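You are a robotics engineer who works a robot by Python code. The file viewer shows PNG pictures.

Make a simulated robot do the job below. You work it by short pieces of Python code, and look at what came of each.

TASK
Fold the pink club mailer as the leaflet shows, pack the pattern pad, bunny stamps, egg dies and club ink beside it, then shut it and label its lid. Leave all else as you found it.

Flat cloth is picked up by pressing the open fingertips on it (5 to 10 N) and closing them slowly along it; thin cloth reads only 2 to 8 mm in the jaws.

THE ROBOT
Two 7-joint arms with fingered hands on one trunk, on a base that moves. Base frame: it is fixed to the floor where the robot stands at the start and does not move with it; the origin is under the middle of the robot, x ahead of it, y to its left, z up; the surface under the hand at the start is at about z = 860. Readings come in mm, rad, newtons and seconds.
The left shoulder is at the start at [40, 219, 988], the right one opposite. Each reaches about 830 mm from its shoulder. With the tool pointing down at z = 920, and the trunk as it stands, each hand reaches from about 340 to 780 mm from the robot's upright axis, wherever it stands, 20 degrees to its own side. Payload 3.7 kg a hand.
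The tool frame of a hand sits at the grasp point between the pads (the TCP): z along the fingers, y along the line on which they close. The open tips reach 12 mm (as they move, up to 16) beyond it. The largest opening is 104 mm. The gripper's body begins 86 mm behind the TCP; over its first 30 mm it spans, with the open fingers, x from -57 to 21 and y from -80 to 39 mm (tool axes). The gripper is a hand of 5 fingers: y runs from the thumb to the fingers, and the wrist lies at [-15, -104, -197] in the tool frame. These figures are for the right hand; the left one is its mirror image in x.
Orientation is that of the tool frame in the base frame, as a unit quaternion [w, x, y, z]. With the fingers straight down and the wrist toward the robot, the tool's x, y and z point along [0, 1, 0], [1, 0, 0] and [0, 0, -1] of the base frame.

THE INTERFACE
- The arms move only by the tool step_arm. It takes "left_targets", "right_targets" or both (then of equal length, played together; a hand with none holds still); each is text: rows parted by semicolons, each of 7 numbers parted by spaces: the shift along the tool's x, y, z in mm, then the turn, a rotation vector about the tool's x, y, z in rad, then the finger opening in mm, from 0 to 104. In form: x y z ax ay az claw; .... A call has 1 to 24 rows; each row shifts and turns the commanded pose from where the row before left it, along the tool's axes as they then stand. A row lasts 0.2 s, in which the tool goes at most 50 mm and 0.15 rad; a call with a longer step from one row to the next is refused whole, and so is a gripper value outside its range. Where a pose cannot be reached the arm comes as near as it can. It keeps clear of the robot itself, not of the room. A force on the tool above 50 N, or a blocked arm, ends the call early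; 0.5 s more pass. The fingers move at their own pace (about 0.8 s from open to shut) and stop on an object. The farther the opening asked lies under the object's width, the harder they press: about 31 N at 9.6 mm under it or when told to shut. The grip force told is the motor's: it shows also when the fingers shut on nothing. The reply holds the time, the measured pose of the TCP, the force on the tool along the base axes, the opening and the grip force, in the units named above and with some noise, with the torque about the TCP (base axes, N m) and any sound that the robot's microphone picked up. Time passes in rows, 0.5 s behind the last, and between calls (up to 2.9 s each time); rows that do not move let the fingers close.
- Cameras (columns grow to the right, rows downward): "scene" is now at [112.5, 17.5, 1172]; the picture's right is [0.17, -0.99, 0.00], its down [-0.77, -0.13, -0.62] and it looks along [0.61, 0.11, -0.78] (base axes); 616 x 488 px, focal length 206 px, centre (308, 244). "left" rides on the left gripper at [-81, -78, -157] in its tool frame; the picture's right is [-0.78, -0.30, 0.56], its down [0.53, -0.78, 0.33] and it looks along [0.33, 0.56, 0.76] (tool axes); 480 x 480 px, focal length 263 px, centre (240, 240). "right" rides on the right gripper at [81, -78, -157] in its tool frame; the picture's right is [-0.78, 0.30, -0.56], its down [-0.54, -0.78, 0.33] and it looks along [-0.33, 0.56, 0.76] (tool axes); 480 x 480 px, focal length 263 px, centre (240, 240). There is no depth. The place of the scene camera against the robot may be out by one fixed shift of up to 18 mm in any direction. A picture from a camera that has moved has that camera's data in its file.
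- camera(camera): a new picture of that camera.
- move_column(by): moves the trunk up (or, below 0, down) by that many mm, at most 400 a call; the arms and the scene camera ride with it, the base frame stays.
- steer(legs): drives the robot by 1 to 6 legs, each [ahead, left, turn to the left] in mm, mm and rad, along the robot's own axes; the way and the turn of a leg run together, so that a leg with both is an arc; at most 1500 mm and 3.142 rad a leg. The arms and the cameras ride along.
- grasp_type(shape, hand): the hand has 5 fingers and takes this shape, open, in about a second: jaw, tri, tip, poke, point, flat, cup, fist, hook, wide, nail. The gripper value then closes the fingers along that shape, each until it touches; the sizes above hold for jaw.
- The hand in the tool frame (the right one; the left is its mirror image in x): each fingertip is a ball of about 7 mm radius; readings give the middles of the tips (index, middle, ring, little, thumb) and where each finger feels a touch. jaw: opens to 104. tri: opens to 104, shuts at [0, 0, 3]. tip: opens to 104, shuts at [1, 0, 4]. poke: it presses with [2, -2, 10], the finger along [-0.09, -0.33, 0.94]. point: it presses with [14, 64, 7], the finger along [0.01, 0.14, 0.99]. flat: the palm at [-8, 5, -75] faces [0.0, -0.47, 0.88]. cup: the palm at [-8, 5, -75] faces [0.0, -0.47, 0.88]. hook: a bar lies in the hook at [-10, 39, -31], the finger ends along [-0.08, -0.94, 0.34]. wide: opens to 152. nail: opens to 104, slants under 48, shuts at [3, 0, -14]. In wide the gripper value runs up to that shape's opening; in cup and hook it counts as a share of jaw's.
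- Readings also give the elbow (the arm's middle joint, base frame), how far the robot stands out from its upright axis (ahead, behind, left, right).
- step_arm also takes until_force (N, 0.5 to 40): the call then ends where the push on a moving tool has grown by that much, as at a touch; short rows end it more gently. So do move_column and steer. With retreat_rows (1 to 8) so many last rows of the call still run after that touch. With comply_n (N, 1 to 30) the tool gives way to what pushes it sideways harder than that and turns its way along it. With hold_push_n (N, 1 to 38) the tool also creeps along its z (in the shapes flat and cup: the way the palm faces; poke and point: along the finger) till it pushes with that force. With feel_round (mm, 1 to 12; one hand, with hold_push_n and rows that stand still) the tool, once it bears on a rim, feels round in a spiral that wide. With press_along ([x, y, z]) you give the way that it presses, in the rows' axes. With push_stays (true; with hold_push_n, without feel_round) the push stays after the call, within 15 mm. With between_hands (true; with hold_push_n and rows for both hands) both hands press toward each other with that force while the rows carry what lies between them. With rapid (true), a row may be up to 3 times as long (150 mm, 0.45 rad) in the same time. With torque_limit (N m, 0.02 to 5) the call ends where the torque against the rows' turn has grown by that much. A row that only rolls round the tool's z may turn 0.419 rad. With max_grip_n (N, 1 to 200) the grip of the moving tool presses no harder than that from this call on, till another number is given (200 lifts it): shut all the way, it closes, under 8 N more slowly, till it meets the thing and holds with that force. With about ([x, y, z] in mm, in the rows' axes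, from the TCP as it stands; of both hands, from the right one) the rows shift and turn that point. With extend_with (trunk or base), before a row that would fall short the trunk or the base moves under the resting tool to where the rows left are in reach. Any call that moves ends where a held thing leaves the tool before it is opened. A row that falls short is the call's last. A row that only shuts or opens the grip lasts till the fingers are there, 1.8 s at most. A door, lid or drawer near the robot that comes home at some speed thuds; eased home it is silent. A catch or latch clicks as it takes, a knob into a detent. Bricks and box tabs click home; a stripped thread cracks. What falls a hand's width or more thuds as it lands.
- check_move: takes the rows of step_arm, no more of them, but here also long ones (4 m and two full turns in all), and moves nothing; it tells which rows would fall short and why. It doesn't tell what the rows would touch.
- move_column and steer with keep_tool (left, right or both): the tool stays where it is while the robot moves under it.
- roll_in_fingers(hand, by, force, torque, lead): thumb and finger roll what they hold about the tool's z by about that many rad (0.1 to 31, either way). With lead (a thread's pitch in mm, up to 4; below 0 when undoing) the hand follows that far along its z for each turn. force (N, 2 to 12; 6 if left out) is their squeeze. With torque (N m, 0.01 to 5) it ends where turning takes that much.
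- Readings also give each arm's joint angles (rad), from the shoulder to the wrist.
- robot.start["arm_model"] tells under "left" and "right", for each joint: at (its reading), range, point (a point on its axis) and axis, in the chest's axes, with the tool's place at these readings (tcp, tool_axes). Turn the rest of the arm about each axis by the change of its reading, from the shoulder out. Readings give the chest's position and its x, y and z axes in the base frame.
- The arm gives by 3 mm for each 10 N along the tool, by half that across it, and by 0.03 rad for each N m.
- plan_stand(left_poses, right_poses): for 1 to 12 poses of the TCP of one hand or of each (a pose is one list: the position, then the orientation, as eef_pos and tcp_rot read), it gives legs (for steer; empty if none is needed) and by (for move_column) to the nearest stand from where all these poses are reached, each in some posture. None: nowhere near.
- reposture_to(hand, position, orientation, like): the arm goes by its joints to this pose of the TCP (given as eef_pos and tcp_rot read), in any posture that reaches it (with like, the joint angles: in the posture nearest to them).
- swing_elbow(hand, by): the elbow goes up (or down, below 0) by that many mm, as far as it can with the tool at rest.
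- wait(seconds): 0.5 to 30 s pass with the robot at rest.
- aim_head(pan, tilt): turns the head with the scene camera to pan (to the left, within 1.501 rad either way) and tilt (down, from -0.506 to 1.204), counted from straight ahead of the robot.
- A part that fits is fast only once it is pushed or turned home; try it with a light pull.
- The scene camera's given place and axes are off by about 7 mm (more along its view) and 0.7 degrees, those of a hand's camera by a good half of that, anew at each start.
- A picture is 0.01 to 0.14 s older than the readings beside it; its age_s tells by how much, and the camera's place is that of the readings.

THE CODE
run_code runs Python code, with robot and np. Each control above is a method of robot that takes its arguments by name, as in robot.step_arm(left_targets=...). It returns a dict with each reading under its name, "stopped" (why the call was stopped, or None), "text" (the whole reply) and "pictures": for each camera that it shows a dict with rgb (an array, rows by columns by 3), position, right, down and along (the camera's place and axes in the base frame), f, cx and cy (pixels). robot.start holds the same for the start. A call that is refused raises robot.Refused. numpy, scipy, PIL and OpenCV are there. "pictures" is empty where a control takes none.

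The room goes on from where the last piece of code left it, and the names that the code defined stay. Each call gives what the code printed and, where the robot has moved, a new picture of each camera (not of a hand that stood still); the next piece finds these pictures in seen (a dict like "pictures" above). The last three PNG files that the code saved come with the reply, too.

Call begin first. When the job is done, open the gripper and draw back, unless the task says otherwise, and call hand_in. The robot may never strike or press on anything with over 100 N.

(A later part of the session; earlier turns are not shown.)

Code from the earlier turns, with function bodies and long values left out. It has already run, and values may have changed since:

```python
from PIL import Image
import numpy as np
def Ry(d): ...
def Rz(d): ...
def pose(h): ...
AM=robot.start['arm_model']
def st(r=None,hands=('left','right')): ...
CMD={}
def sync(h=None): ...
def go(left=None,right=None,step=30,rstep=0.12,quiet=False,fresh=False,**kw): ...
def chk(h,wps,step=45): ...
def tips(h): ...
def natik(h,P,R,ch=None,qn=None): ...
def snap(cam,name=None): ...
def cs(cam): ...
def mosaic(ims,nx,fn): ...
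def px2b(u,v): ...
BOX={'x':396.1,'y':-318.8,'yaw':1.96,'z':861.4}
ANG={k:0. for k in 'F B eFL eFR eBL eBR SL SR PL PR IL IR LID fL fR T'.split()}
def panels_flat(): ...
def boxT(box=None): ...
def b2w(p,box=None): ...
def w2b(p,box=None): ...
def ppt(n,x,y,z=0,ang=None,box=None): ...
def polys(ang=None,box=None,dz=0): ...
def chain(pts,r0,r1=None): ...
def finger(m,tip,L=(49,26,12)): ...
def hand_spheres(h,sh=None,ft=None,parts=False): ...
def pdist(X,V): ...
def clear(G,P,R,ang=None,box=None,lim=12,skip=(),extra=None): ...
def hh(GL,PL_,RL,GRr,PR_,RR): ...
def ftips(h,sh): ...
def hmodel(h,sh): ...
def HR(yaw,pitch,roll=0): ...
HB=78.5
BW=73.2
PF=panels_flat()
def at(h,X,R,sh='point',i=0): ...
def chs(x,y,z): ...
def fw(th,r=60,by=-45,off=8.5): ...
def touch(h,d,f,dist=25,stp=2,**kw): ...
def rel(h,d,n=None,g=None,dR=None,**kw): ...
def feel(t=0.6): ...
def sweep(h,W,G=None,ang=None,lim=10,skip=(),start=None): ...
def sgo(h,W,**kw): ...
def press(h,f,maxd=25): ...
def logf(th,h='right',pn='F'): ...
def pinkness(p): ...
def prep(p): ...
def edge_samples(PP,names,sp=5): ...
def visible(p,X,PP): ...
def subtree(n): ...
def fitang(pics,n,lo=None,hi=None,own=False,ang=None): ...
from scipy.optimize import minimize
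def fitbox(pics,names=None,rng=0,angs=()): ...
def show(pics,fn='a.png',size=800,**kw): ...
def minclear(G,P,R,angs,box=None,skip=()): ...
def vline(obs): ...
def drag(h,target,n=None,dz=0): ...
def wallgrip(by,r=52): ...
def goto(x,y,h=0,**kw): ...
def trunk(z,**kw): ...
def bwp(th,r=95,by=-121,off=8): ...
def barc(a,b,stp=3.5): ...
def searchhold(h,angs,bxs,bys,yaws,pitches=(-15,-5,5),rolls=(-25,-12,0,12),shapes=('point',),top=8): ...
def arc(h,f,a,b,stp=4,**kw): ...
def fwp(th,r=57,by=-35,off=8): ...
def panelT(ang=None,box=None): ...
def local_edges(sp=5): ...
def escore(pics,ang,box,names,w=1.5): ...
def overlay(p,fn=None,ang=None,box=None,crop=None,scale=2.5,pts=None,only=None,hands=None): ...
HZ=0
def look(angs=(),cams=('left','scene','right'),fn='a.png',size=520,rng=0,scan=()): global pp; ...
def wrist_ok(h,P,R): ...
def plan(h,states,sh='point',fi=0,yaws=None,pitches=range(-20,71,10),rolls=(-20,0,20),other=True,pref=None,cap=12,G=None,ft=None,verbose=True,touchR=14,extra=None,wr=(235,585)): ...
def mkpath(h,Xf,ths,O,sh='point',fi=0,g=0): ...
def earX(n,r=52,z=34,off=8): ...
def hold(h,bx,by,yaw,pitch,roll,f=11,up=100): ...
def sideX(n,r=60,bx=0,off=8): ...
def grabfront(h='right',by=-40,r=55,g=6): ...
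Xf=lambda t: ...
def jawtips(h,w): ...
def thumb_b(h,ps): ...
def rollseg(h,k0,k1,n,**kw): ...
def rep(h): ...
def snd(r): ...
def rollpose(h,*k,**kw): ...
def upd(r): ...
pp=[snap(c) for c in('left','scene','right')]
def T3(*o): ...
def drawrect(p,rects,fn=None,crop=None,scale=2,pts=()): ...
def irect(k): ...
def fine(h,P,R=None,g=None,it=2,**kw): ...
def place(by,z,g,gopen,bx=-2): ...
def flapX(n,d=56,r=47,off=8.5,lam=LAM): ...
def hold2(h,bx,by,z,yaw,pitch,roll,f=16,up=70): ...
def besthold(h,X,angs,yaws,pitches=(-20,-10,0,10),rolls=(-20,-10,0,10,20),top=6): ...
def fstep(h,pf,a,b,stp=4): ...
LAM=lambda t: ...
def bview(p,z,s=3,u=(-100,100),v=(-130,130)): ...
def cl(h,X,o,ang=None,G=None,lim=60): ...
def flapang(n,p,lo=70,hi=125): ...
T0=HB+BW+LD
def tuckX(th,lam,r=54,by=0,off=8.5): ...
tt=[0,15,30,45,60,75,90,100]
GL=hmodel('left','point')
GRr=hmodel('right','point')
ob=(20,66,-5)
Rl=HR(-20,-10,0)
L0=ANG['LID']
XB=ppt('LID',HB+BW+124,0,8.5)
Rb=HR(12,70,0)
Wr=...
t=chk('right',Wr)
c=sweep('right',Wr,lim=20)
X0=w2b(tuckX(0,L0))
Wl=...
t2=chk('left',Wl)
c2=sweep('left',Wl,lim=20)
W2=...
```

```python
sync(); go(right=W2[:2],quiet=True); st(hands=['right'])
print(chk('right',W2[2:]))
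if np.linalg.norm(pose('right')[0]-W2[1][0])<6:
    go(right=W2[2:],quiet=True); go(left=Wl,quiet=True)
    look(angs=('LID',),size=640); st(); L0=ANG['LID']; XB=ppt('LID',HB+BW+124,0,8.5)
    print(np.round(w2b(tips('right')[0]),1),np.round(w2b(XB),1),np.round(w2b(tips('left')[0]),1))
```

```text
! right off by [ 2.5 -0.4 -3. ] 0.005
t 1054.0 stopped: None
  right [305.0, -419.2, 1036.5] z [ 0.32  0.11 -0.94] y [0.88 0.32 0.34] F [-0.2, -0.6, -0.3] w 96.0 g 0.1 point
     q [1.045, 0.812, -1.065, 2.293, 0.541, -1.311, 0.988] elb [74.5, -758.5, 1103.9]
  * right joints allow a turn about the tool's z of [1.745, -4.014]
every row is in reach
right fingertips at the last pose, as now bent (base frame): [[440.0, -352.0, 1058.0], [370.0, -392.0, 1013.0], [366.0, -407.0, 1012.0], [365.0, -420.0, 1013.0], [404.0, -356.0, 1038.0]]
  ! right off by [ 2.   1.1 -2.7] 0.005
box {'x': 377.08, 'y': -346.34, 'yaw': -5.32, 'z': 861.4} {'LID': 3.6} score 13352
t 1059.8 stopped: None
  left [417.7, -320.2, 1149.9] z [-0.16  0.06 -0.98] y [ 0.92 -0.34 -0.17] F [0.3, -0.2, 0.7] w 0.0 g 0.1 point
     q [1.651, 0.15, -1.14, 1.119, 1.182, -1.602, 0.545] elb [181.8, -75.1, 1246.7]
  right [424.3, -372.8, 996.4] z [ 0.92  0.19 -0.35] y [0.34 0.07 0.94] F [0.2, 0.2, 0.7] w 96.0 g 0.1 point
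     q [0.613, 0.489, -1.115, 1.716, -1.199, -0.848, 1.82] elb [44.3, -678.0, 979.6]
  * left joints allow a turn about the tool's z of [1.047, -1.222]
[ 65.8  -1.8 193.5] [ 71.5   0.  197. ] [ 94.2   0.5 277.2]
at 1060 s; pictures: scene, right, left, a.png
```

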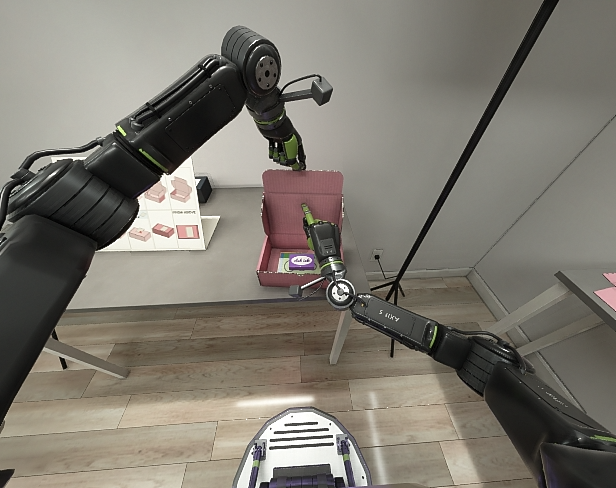

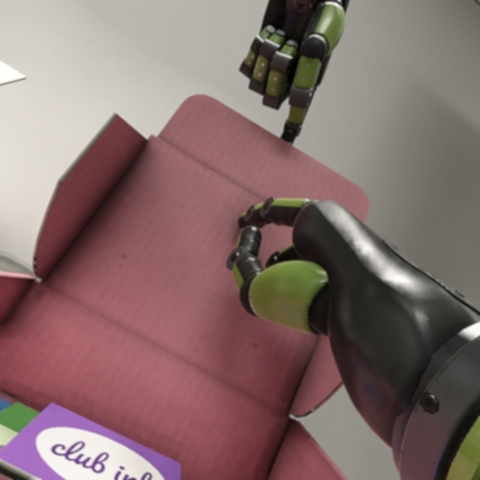

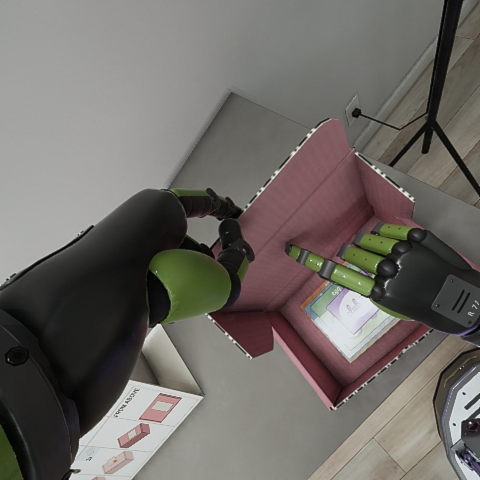

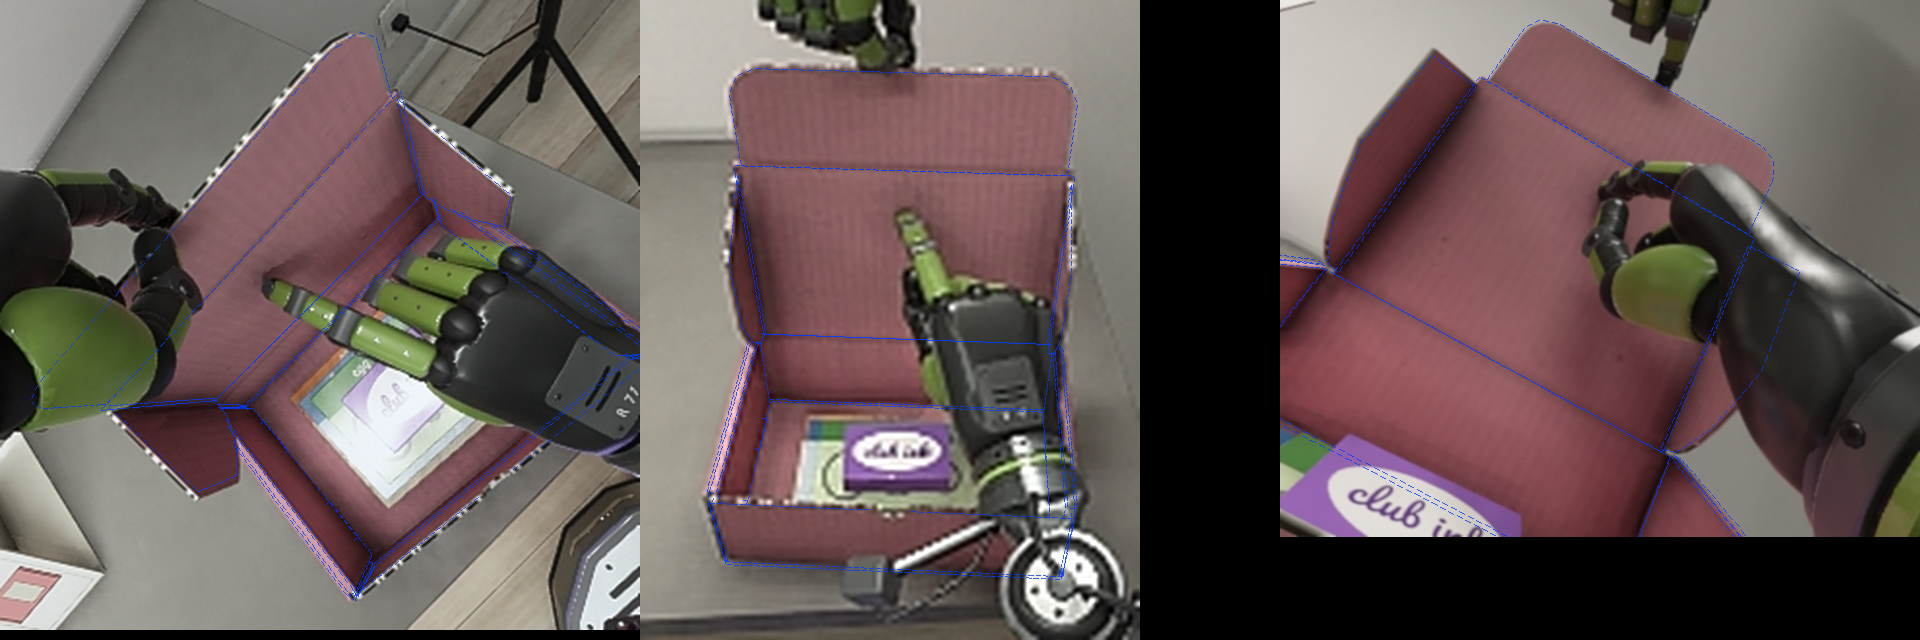

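```python
BOX.update(x=377.8,y=-346.5,yaw=-5.1); L0=4.0
go(right=[(CMD['right'][0]+Rz(BOX['yaw'])@[3.5,1.5,4],Rb,0,3)],quiet=True)
Ot=np.array([[-20,-10,0],[-20,-4,0],[-20,0,0],[-20,0,0],[-20,2,0],[-20,4,0],[-20,6,0],[-20,8,0]],float)
pt_=mkpath('left',lambda t:tuckX(t,L0+1),tt,Ot)
go(left=[(*pt_(0),3)],quiet=True)
for a,b in((0,15),(15,30),(30,45)): fstep('left',pt_,a,b)
ANG.update(T=42)
look(scan=[('LID',-10,30),('T',10,70)],angs=('LID','T'),size=640,rng=12)
```

```text
! right off by [ 1.3  0.8 -2.3] 0.007
  ! left off by [2.1 1.2 0.9] 0.003
15 None F [1.99, -0.46, -0.05] hold [-2.77, 0.67, 0.24] tip [ 68.9   1.9 277.3] want [ 68.    0.  277.3] [[-14.3, 57.8, 0.7], None, None, None, None]
  ! left off by [1.8 3.  0.7] 0.005
30 None F [3.47, -0.6, 0.91] hold [-3.99, 0.41, -0.11] tip [ 55.7   2.6 274.4] want [ 54.3  -0.  273.4] [[-14.9, 58.8, 1.8], None, None, None, None]
  ! left off by [1.2 1.1 1.9] 0.014
45 None F [3.84, -0.91, 2.27] hold [-5.08, 1.09, -0.02] tip [ 43.1   0.8 268.9] want [ 42.   -0.  266.1] [[-15.2, 59.9, 2.5], None, None, None, None]
('LID', 3.3, 4088, 953)
('T', 42.4, 1684, 146)
box {'x': 386.22, 'y': -348.92, 'yaw': -1.58, 'z': 861.4} {'LID': 9.3, 'T': 36.0} score 7209
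at 1068 s; pictures: scene, right, left, a.png
```

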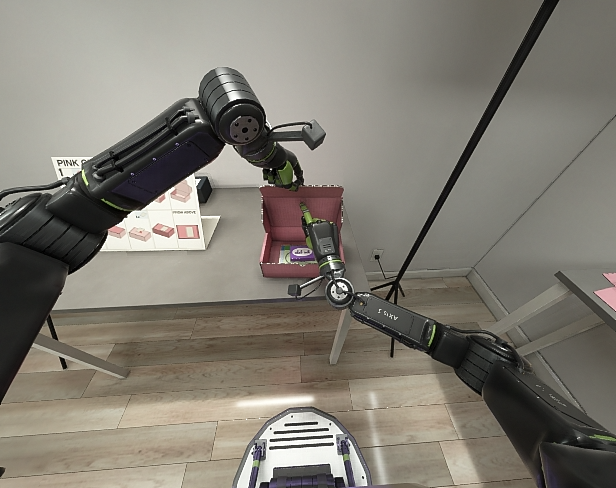

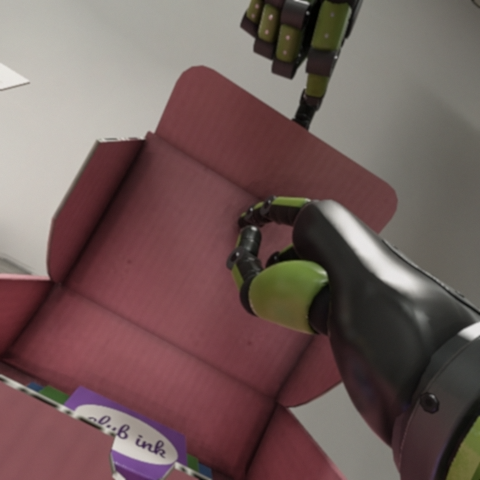

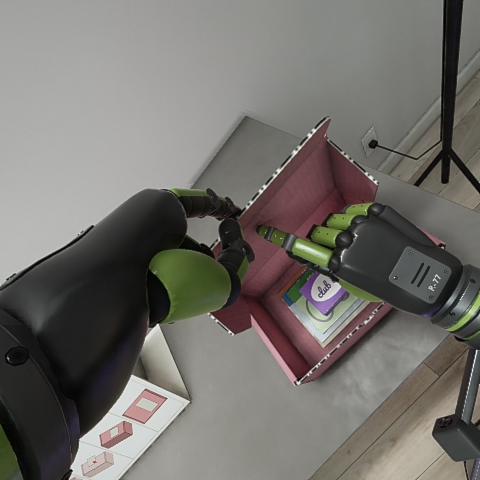

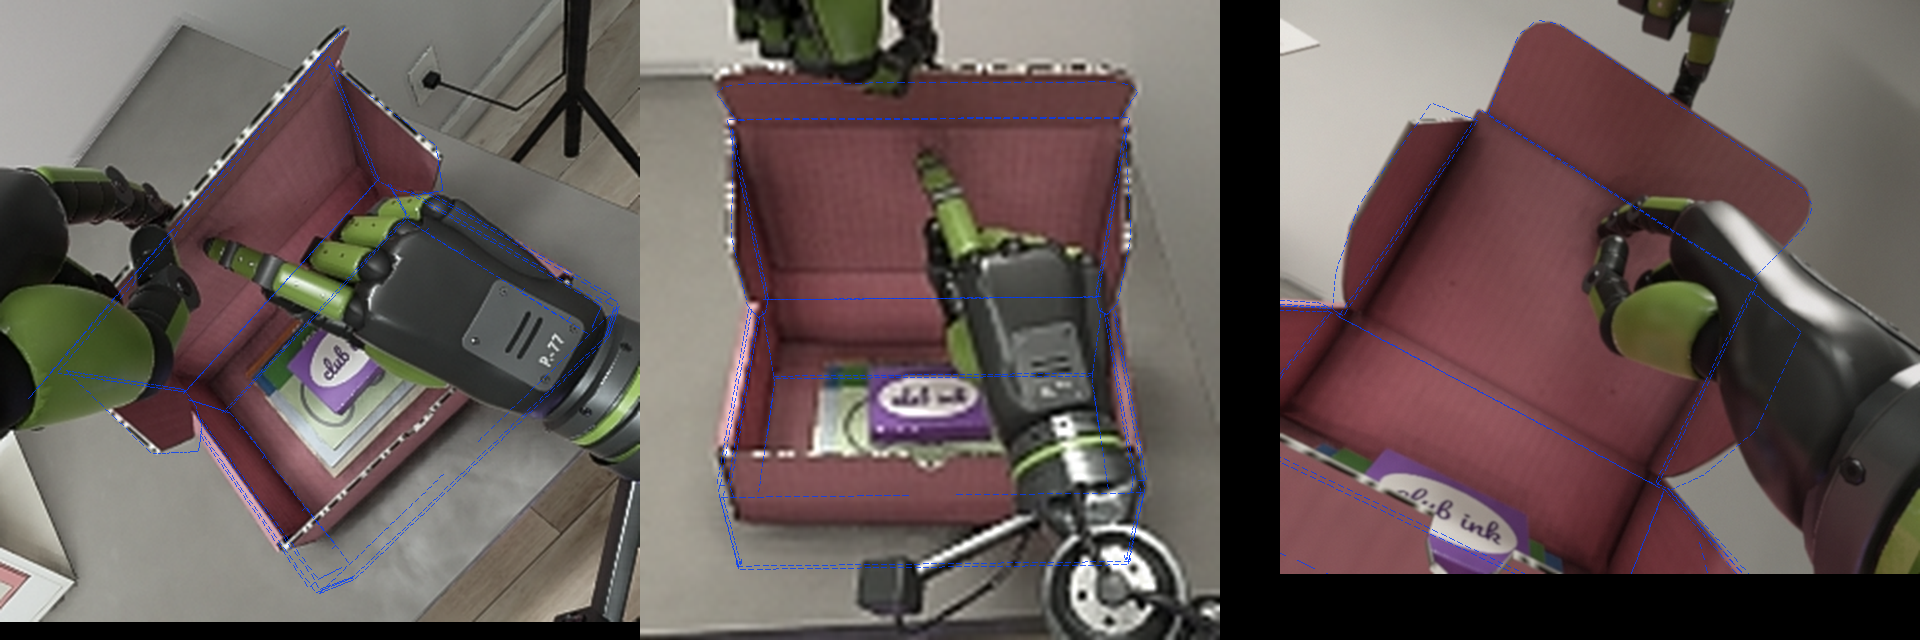

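```python
best=[]
for dx in (35,42,49,56):
  for y in(-356,-352,-348):
    for yw in(-2,0,2):
      for lam in(dx/2.2+2,dx/2.2+5):
        b={**BOX,'x':377.8+dx,'y':y,'yaw':yw}; a={'LID':lam,'T':46-lam}
        best.append((escore(pp,a,b,list(PF),w=3),b,a))
s,b,a=max(best,key=lambda x:x[0]); BOX.update(b); ANG.update(a); print(s,b,a)
fitbox(pp,angs=('LID','T','B')); show(pp,size=640)
print(np.round(w2b(tips('right')[0]),1),np.round(w2b(tips('left')[0]),1))
```

```text
14900.710263431458 {'x': 412.8, 'y': -348, 'yaw': 0, 'z': 861.4} {'LID': 17.909090909090907, 'T': 28.090909090909093}
box {'x': 412.54, 'y': -349.79, 'yaw': -1.84, 'z': 861.4} {'LID': 14.3, 'T': 17.0, 'B': 92.3} score 12175
[ 30.8   0.3 196.8] [  8.2   0.6 268.9]
at 1068 s; pictures: a.png
```

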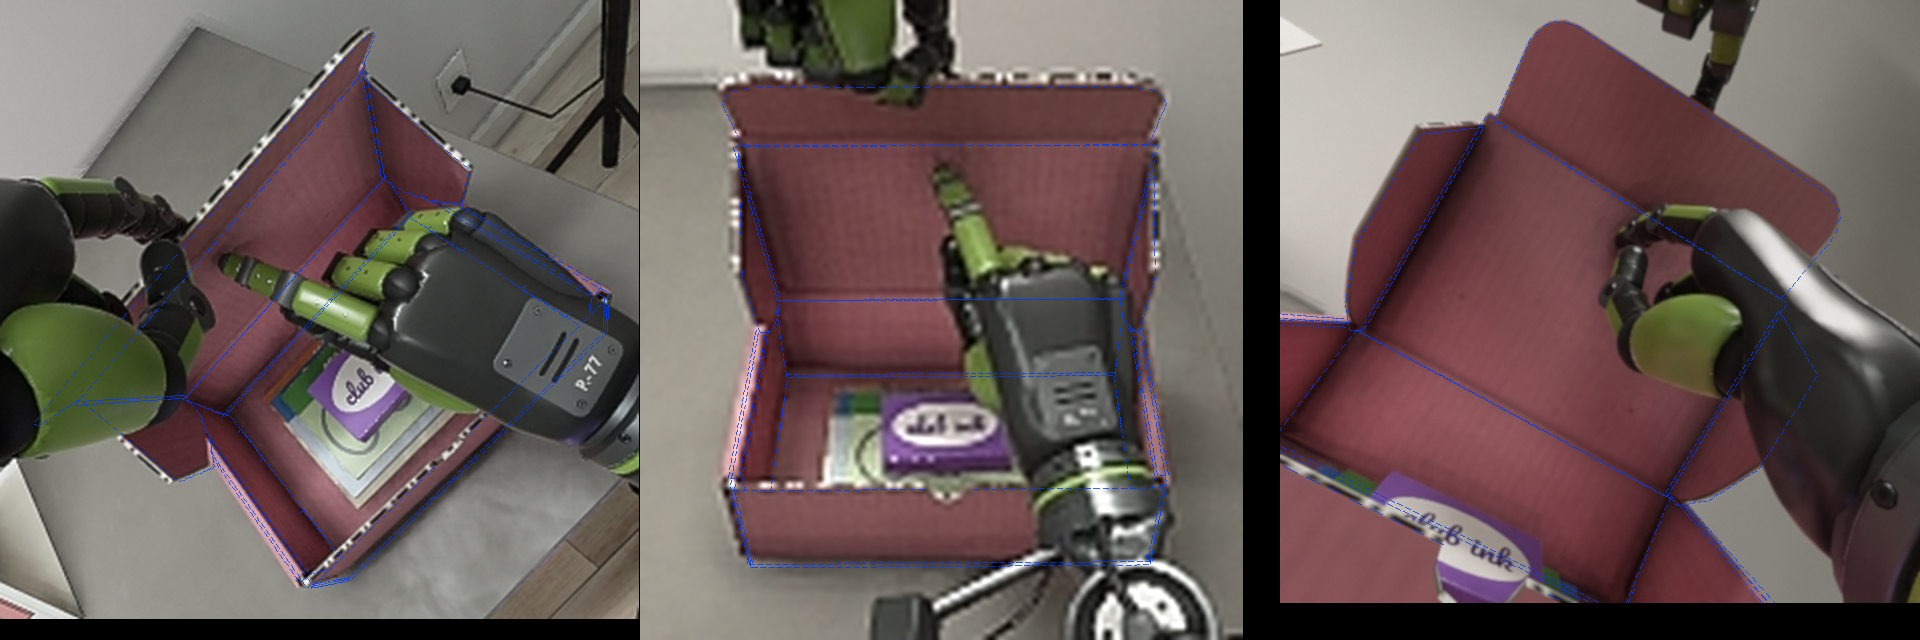

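```python
def tuck_state(X):
    R,t=panelT({'T':0})['T']; q=R.T@(X-t); u=q[0]-T0; v=q[2]-HZ; rr=np.hypot(u,v); r=np.sqrt(max(rr**2-9.9**2,1))
    return np.degrees(np.arctan2(v,u)+np.arctan2(9.9,r)),r,q[1]
th,r_,by_=tuck_state(tips('left')[0]); print(th,r_,by_)
Lk=ANG['LID']; Bk=ANG['B']
pt_=mkpath('left',lambda t:tuckX(t,Lk,r=np.interp(t,[th,th+30],[r_,56]),by=by_),[0,30,100],np.array([[-20,0,0],[-20,2,0],[-20,15,0]],float))
for a,b in((th,th+12),(th+12,th+24),(th+24,th+36)): fstep('left',pt_,a,b)
ANG.update(T=th+30)
look(angs=('LID','T','B'),size=640,rng=8)
print(tuck_state(tips('left')[0]),np.round(w2b(tips('right')[0]),1))
```

```text
18.58695715743211 56.38777573428386 0.5559623437566715
30.58695715743211 None F [4.35, -0.99, 2.23] hold [-4.84, 1.0, 0.0] tip [ -1.1   0.7 263.3] want [ -2.8   0.6 261.5] [[-14.4, 58.9, 2.5], None, None, None, None]
  ! left off by [ 2.3  1.3 -0. ] 0.006
42.58695715743211 None F [4.18, -0.56, 2.93] hold [-4.98, 1.14, 0.04] tip [-10.7   3.6 253.2] want [-11.2   0.6 253.1] [[-15.1, 58.4, 3.9], None, None, None, None]
54.58695715743211 None F [3.71, -0.15, 3.28] hold [-4.42, 0.48, -0.03] tip [-16.3   1.  244.8] want [-17.6   0.6 243.2] [[-14.4, 60.6, 3.6], None, None, None, None]
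box {'x': 419.46, 'y': -349.77, 'yaw': -2.72, 'z': 861.4} {'LID': 11.6, 'T': 46.0, 'B': 97.2} score 6232
(np.float64(47.73051581752792), np.float64(52.40807732895116), np.float64(0.3724441681872263)) [ 23.1   0.5 195.4]
at 1072 s; pictures: scene, left, a.png
```

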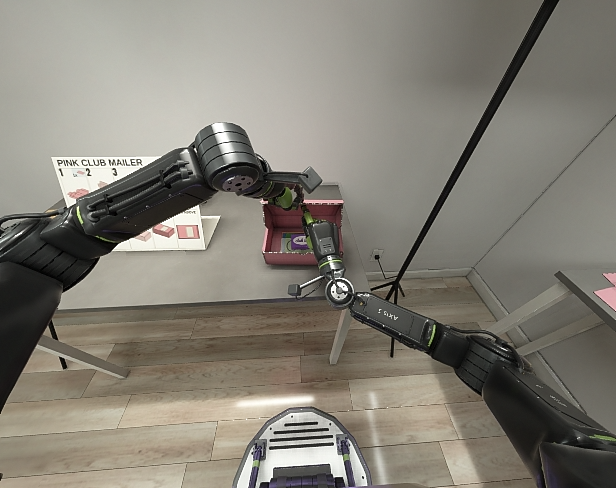

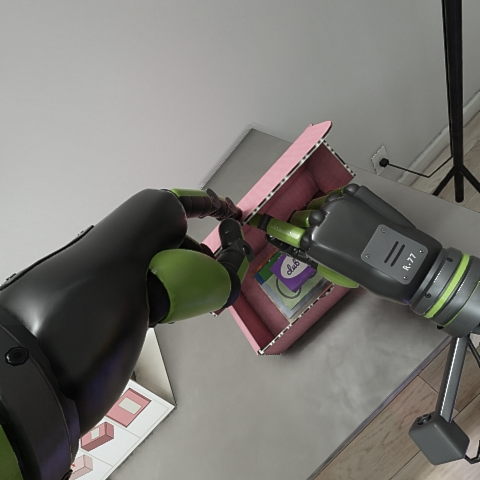

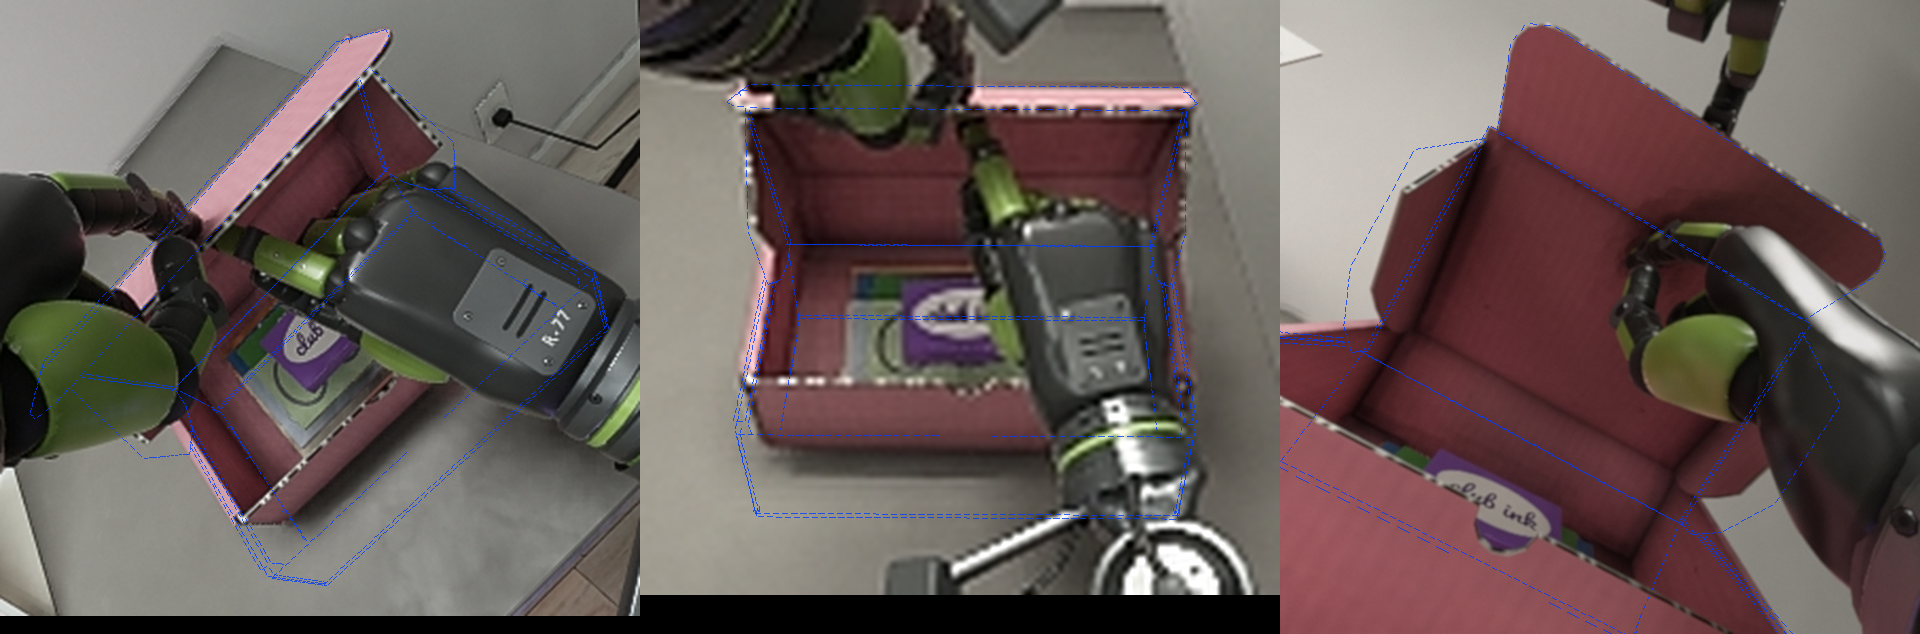

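```python
def widefit(xs,ys,yaws,angsets):
    best=[]
    for x in xs:
      for y in ys:
        for yw in yaws:
          for a in angsets(x):
            b={**BOX,'x':x,'y':y,'yaw':yw}; best.append((escore(pp,a,b,list(PF),w=3),b,a))
    s,b,a=max(best,key=lambda x:x[0]); BOX.update(b); ANG.update(a); print(round(s),b,a)
widefit(np.arange(435,491,6.),(-354,-350,-346),(-2,0,2),lambda x:[{'B':90,'LID':l,'T':65-l} for l in (np.degrees(np.arctan2(x-377.8+3,122))+d for d in(-2,2,6))])
fitbox(pp,angs=('LID','T','B')); show(pp,size=640)
print(np.round(w2b(tips('right')[0]),1),np.round(w2b(tips('left')[0]),1),tuck_state(tips('left')[0]))
```

```text
11839 {'x': np.float64(453.0), 'y': -354, 'yaw': -2, 'z': 861.4} {'B': 90, 'LID': np.float64(30.659205712006113), 'T': np.float64(34.34079428799389)}
box {'x': 454.62, 'y': -351.84, 'yaw': -2.68, 'z': 861.4} {'LID': 34.7, 'T': 34.0, 'B': 87.1} score 7772
[-12.1   0.9 195.4] [-58.4   0.8 244.8] (np.float64(30.13255917390516), np.float64(74.95419740179216), np.float64(0.8123793721339653))
at 1072 s; pictures: a.png
```

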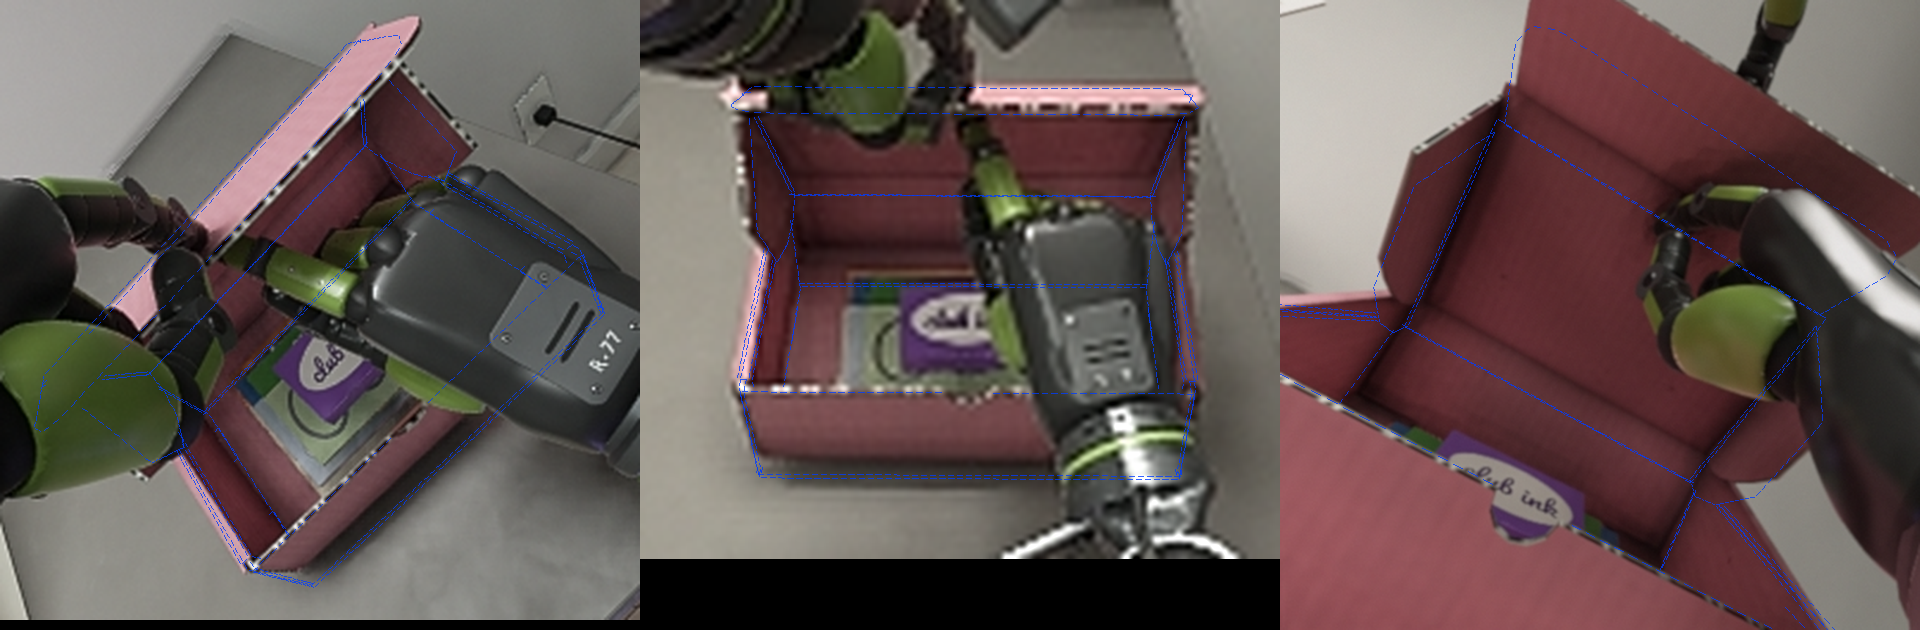

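```python
def boxT(box=None):
    b=box or BOX
    return Rz(b['yaw'])@Ry(b.get('pitch',0)),np.array([b['x'],b['y'],b['z']],float)
print(b2w([0,0,0]),b2w([10,0,0]))
def fit6(pics,b0,a0,angs=('LID','T','B'),its=700):
    ks=['x','y','z','yaw','pitch']; sc=[1,1,1,.4,.6]
    def un(v): return {**a0,**{k:a0[k]+v[5+i]*1.2 for i,k in enumerate(angs)}},{**b0,**{k:b0.get(k,0)+v[i]*sc[i] for i,k in enumerate(ks)}}
    v=np.zeros(5+len(angs))
    for w,sz in((4,6),(2,2.5)):
        s=minimize(lambda v:-escore(pics,*un(v),list(PF),w=w),v,method='Nelder-Mead',options=dict(initial_simplex=np.vstack([v,v+sz*np.eye(len(v))]),xatol=0.1,fatol=1,maxfev=its)); v=s.x
    a,b=un(v); return round(-s.fun),{k:round(float(x),1) for k,x in b.items()},{k:round(float(a[k]),1) for k in angs}
res=[]
for pit,z,x,lam in((-8,872,452,24),(-14,880,455,18),(0,870,452,32),(8,872,445,36)):
    r_=fit6(pp,{**BOX,'pitch':pit,'z':z,'x':x},{**ANG,'LID':lam,'T':36,'B':88},its=400); print(r_); res.append(r_)
s,b,a=max(res,key=lambda x:x[0]); show(pp,size=640,box=b,ang=a)
Image.fromarray(pp[0]['rgb']).crop((180,100,480,400)).resize((1050,1050),Image.LANCZOS).save('b.png')
```

```text
[ 454.62 -351.84  861.4 ] [ 464.609 -352.308  861.4  ]
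(16633, {'x': 463.7, 'y': -352.5, 'yaw': -2.7, 'z': 871.7, 'pitch': -8.0}, {'LID': 23.8, 'T': 31.3, 'B': 93.2})
(15898, {'x': 464.8, 'y': -352.4, 'yaw': -2.6, 'z': 873.1, 'pitch': -8.9}, {'LID': 32.3, 'T': 24.3, 'B': 87.8})
(17319, {'x': 463.9, 'y': -352.6, 'yaw': -2.6, 'z': 871.2, 'pitch': -7.7}, {'LID': 24.5, 'T': 28.3, 'B': 93.5})
(8878, {'x': 459.6, 'y': -353.8, 'yaw': -0.1, 'z': 863.7, 'pitch': 1.4}, {'LID': 31.0, 'T': 35.1, 'B': 92.3})
at 1072 s; pictures: a.png, b.png
```

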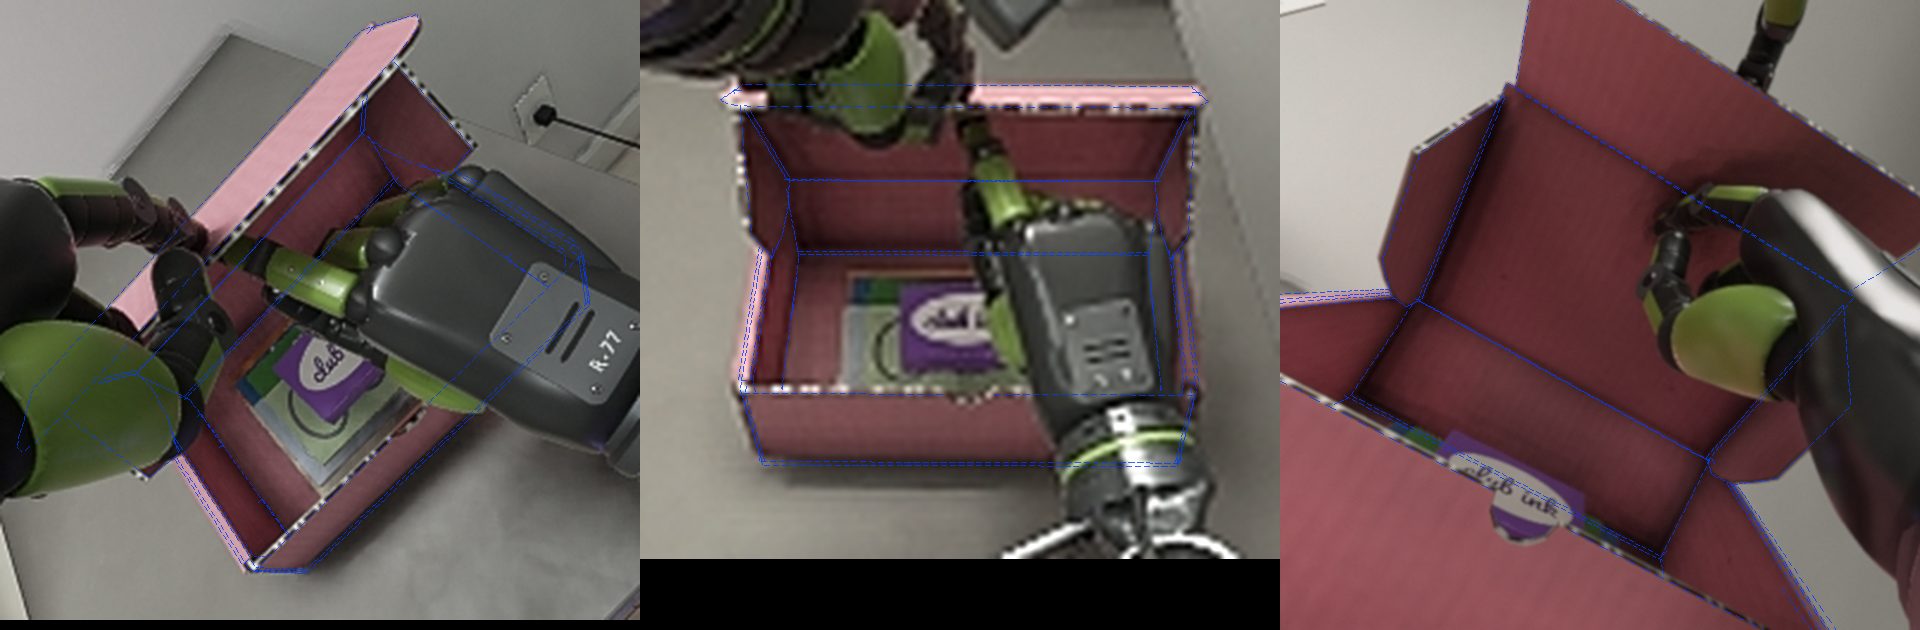

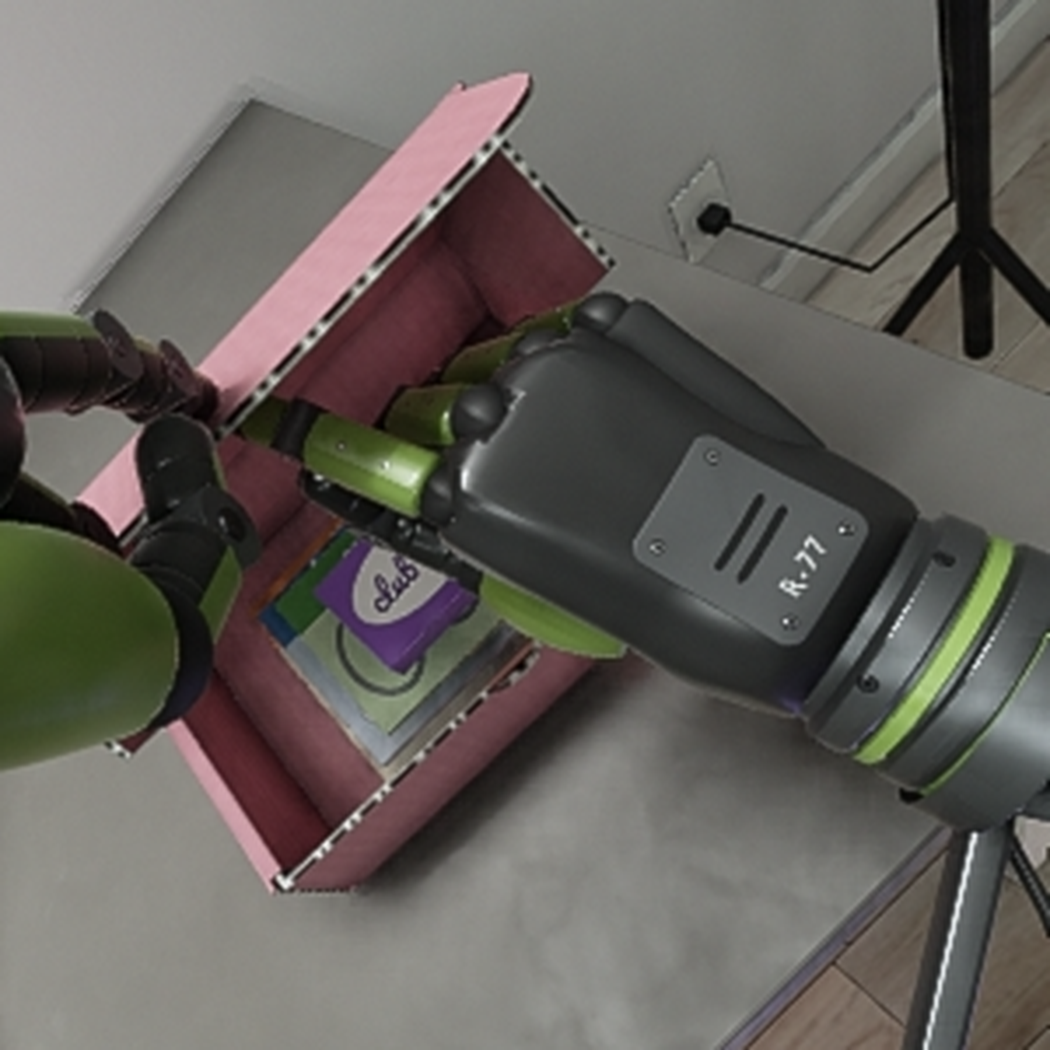

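```python
s,b1,a1=max(res,key=lambda x:x[0]); BOX.update(b1); ANG.update(a1)
R_,t_=panelT()['LID']; q=R_.T@(tips('right')[0]-t_); print('backing d',q[0]-HB-BW,q[2]); print(tuck_state(tips('left')[0]))
th,r_,by_=tuck_state(tips('left')[0])
def relX(s):
    pit=np.interp(s,[0,.4],[b1['pitch'],0]); b={**b1,'pitch':pit,'z':861.4+78.5*np.sin(np.radians(-pit))}
    a={'B':np.interp(s,[0,.4,1],[a1['B'],92,87.4]),'LID':np.interp(s,[0,.4,1],[a1['LID'],27,4]),'T':np.interp(s,[0,.4,1],[th,14,-6])}
    return ppt('T',T0+r_,by_,-8.5,a,b)
print([np.round(relX(s)) for s in(0,.2,.4,.7,1)],np.round(tips('left')[0]))
prel=mkpath('left',relX,[0,1],np.array([[-20,6.5,0],[-20,-3,0]],float))
print(chk('left',[prel(s) for s in(.2,.4,.7,1)]))
for a,b in((0,.2),(.2,.4)): fstep('left',prel,a,b,stp=.025)
snapp=[snap(c) for c in('left','scene','right')]; pp=snapp
r_1=fit6(pp,{**b1,'pitch':0,'z':861.4},{**ANG,'LID':27,'T':14,'B':92},its=400); print(r_1); show(pp,size=640,box=r_1[1],ang=r_1[2])
```

```text
backing d 133.44705102617013 8.751857380645488
(np.float64(29.91058235900618), np.float64(52.42281787314609), np.float64(1.2322063929048364))
[array([ 396., -348., 1106.]), array([ 416., -349., 1109.]), array([ 438., -350., 1110.]), array([ 494., -353., 1132.]), array([ 555., -355., 1136.])] [ 396. -348. 1106.]
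every row is in reach
left fingertips at the last pose, as now bent (base frame): [[553.0, -356.0, 1132.0], [498.0, -310.0, 1193.0], [501.0, -296.0, 1199.0], [506.0, -284.0, 1203.0], [523.0, -349.0, 1161.0]]
0.2 None F [1.06, -0.15, 1.02] hold [-0.24, -0.14, 0.01] tip [-15.9   2.4 242.7] want [-15.8   1.2 242.1] [[-14.6, 60.0, 3.9], None, None, None, None]
0.4 None F [0.39, 0.11, 0.82] hold [0.14, 0.32, -0.14] tip [  5.2   2.7 240.6] want [  5.8   1.2 240.2] [[-15.3, 57.5, 3.8], None, None, None, None]
(16355, {'x': 465.7, 'y': -350.1, 'yaw': -1.9, 'z': 860.1, 'pitch': 1.0}, {'LID': 28.3, 'T': 14.9, 'B': 91.8})
at 1078 s; pictures: scene, right, left, a.png
```

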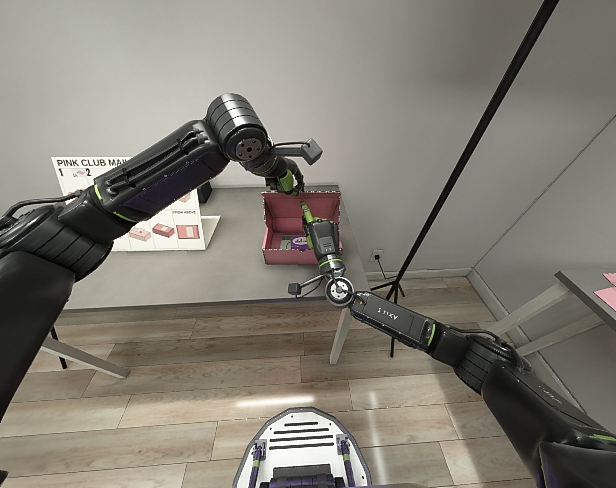

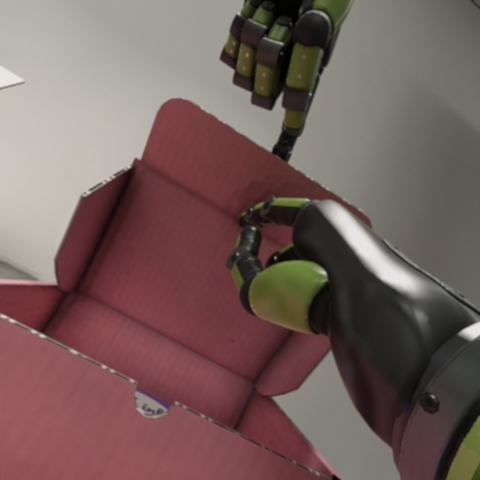

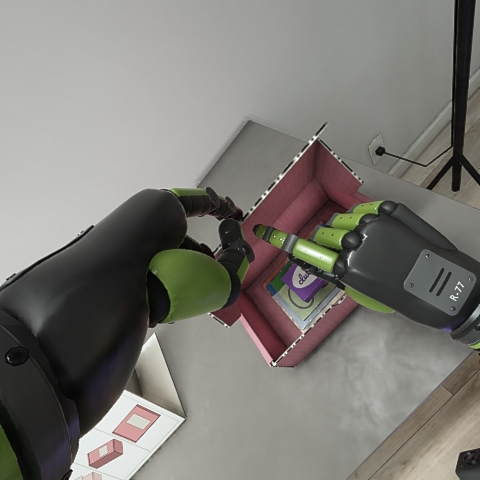

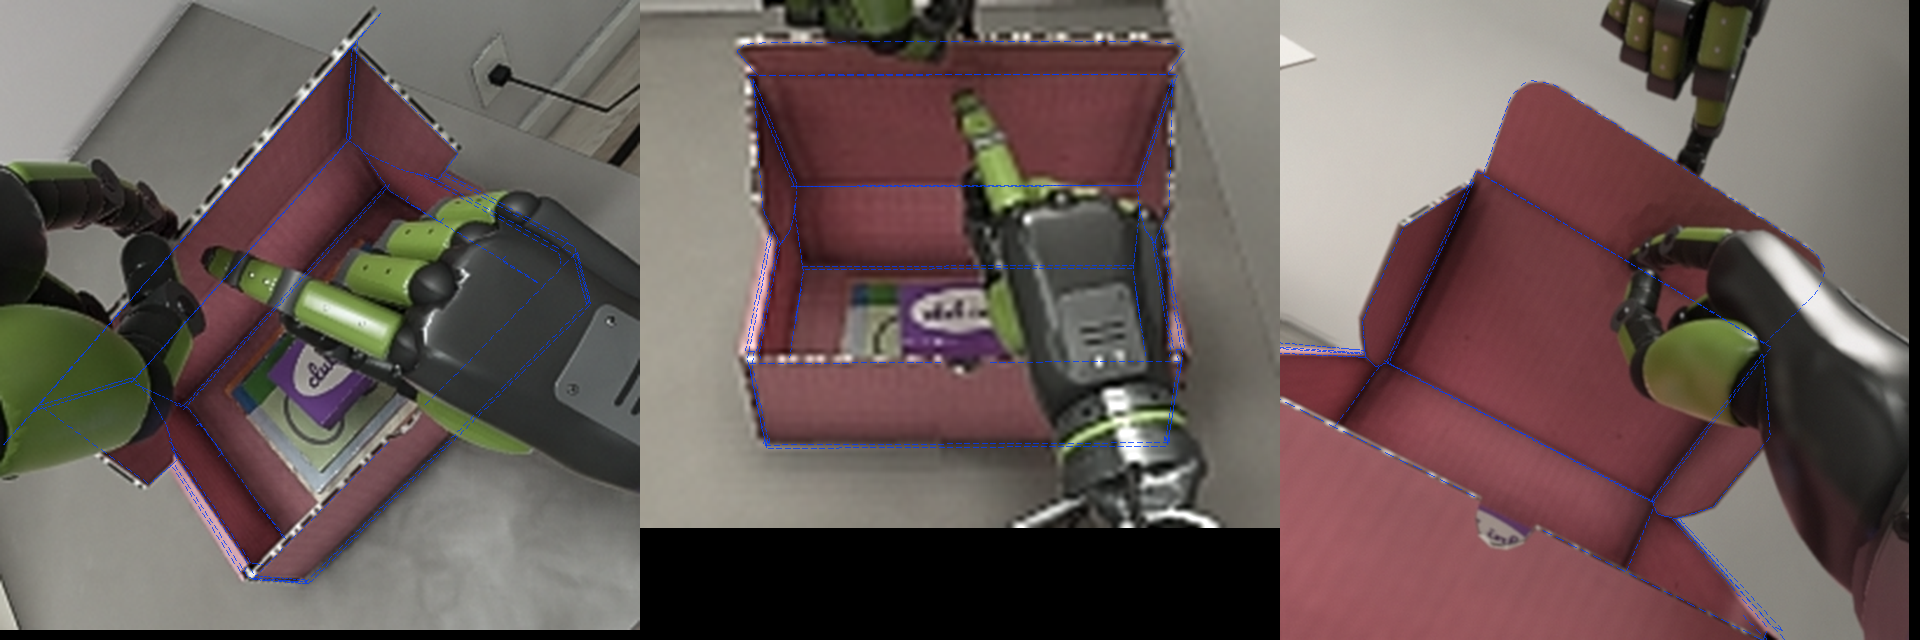

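```python
BOX.update(x=465.5,y=-350.5,yaw=-2.0,z=861.4); BOX.pop('pitch',None); ANG.update(B=91.5,LID=28,T=15)
for a,b in((.4,.6),(.6,.8)): r=fstep('left',prel,a,b,stp=.03)
print(r.get('left_touch'))
P,R=CMD['left']
go(left=[(P+[8,0,45],R,0,4),(P+[-40,60,60],R,0,3)],quiet=True)
pp=[snap(c) for c in('left','scene','right')]
widefit([465.5],[-350.5],[-2.0],lambda x:[{'B':bb,'LID':l,'T':t} for bb in(87.5,90) for l in range(2,25,3) for t in(3,8,13)])
fitbox(pp,angs=('LID','T','B')); show(pp,size=640)
```

```text
0.6 None F [0.55, -0.2, 0.12] hold [0.26, 0.0, -0.01] tip [  9.5   0.2 263.5] want [  9.2  -1.  265. ] None
0.8 None F [0.01, -0.2, 0.38] hold [-0.29, -0.01, -0.08] tip [ 48.5  -1.2 272.1] want [ 48.8  -1.4 273.9] None
None
18465 {'x': 465.5, 'y': -350.5, 'yaw': -2.0, 'z': 861.4} {'B': 87.5, 'LID': 23, 'T': 8}
box {'x': 467.99, 'y': -350.49, 'yaw': -1.85, 'z': 861.4} {'LID': 18.2, 'T': 14.3, 'B': 90.0} score 14794
at 1084 s; pictures: scene, left, a.png
```

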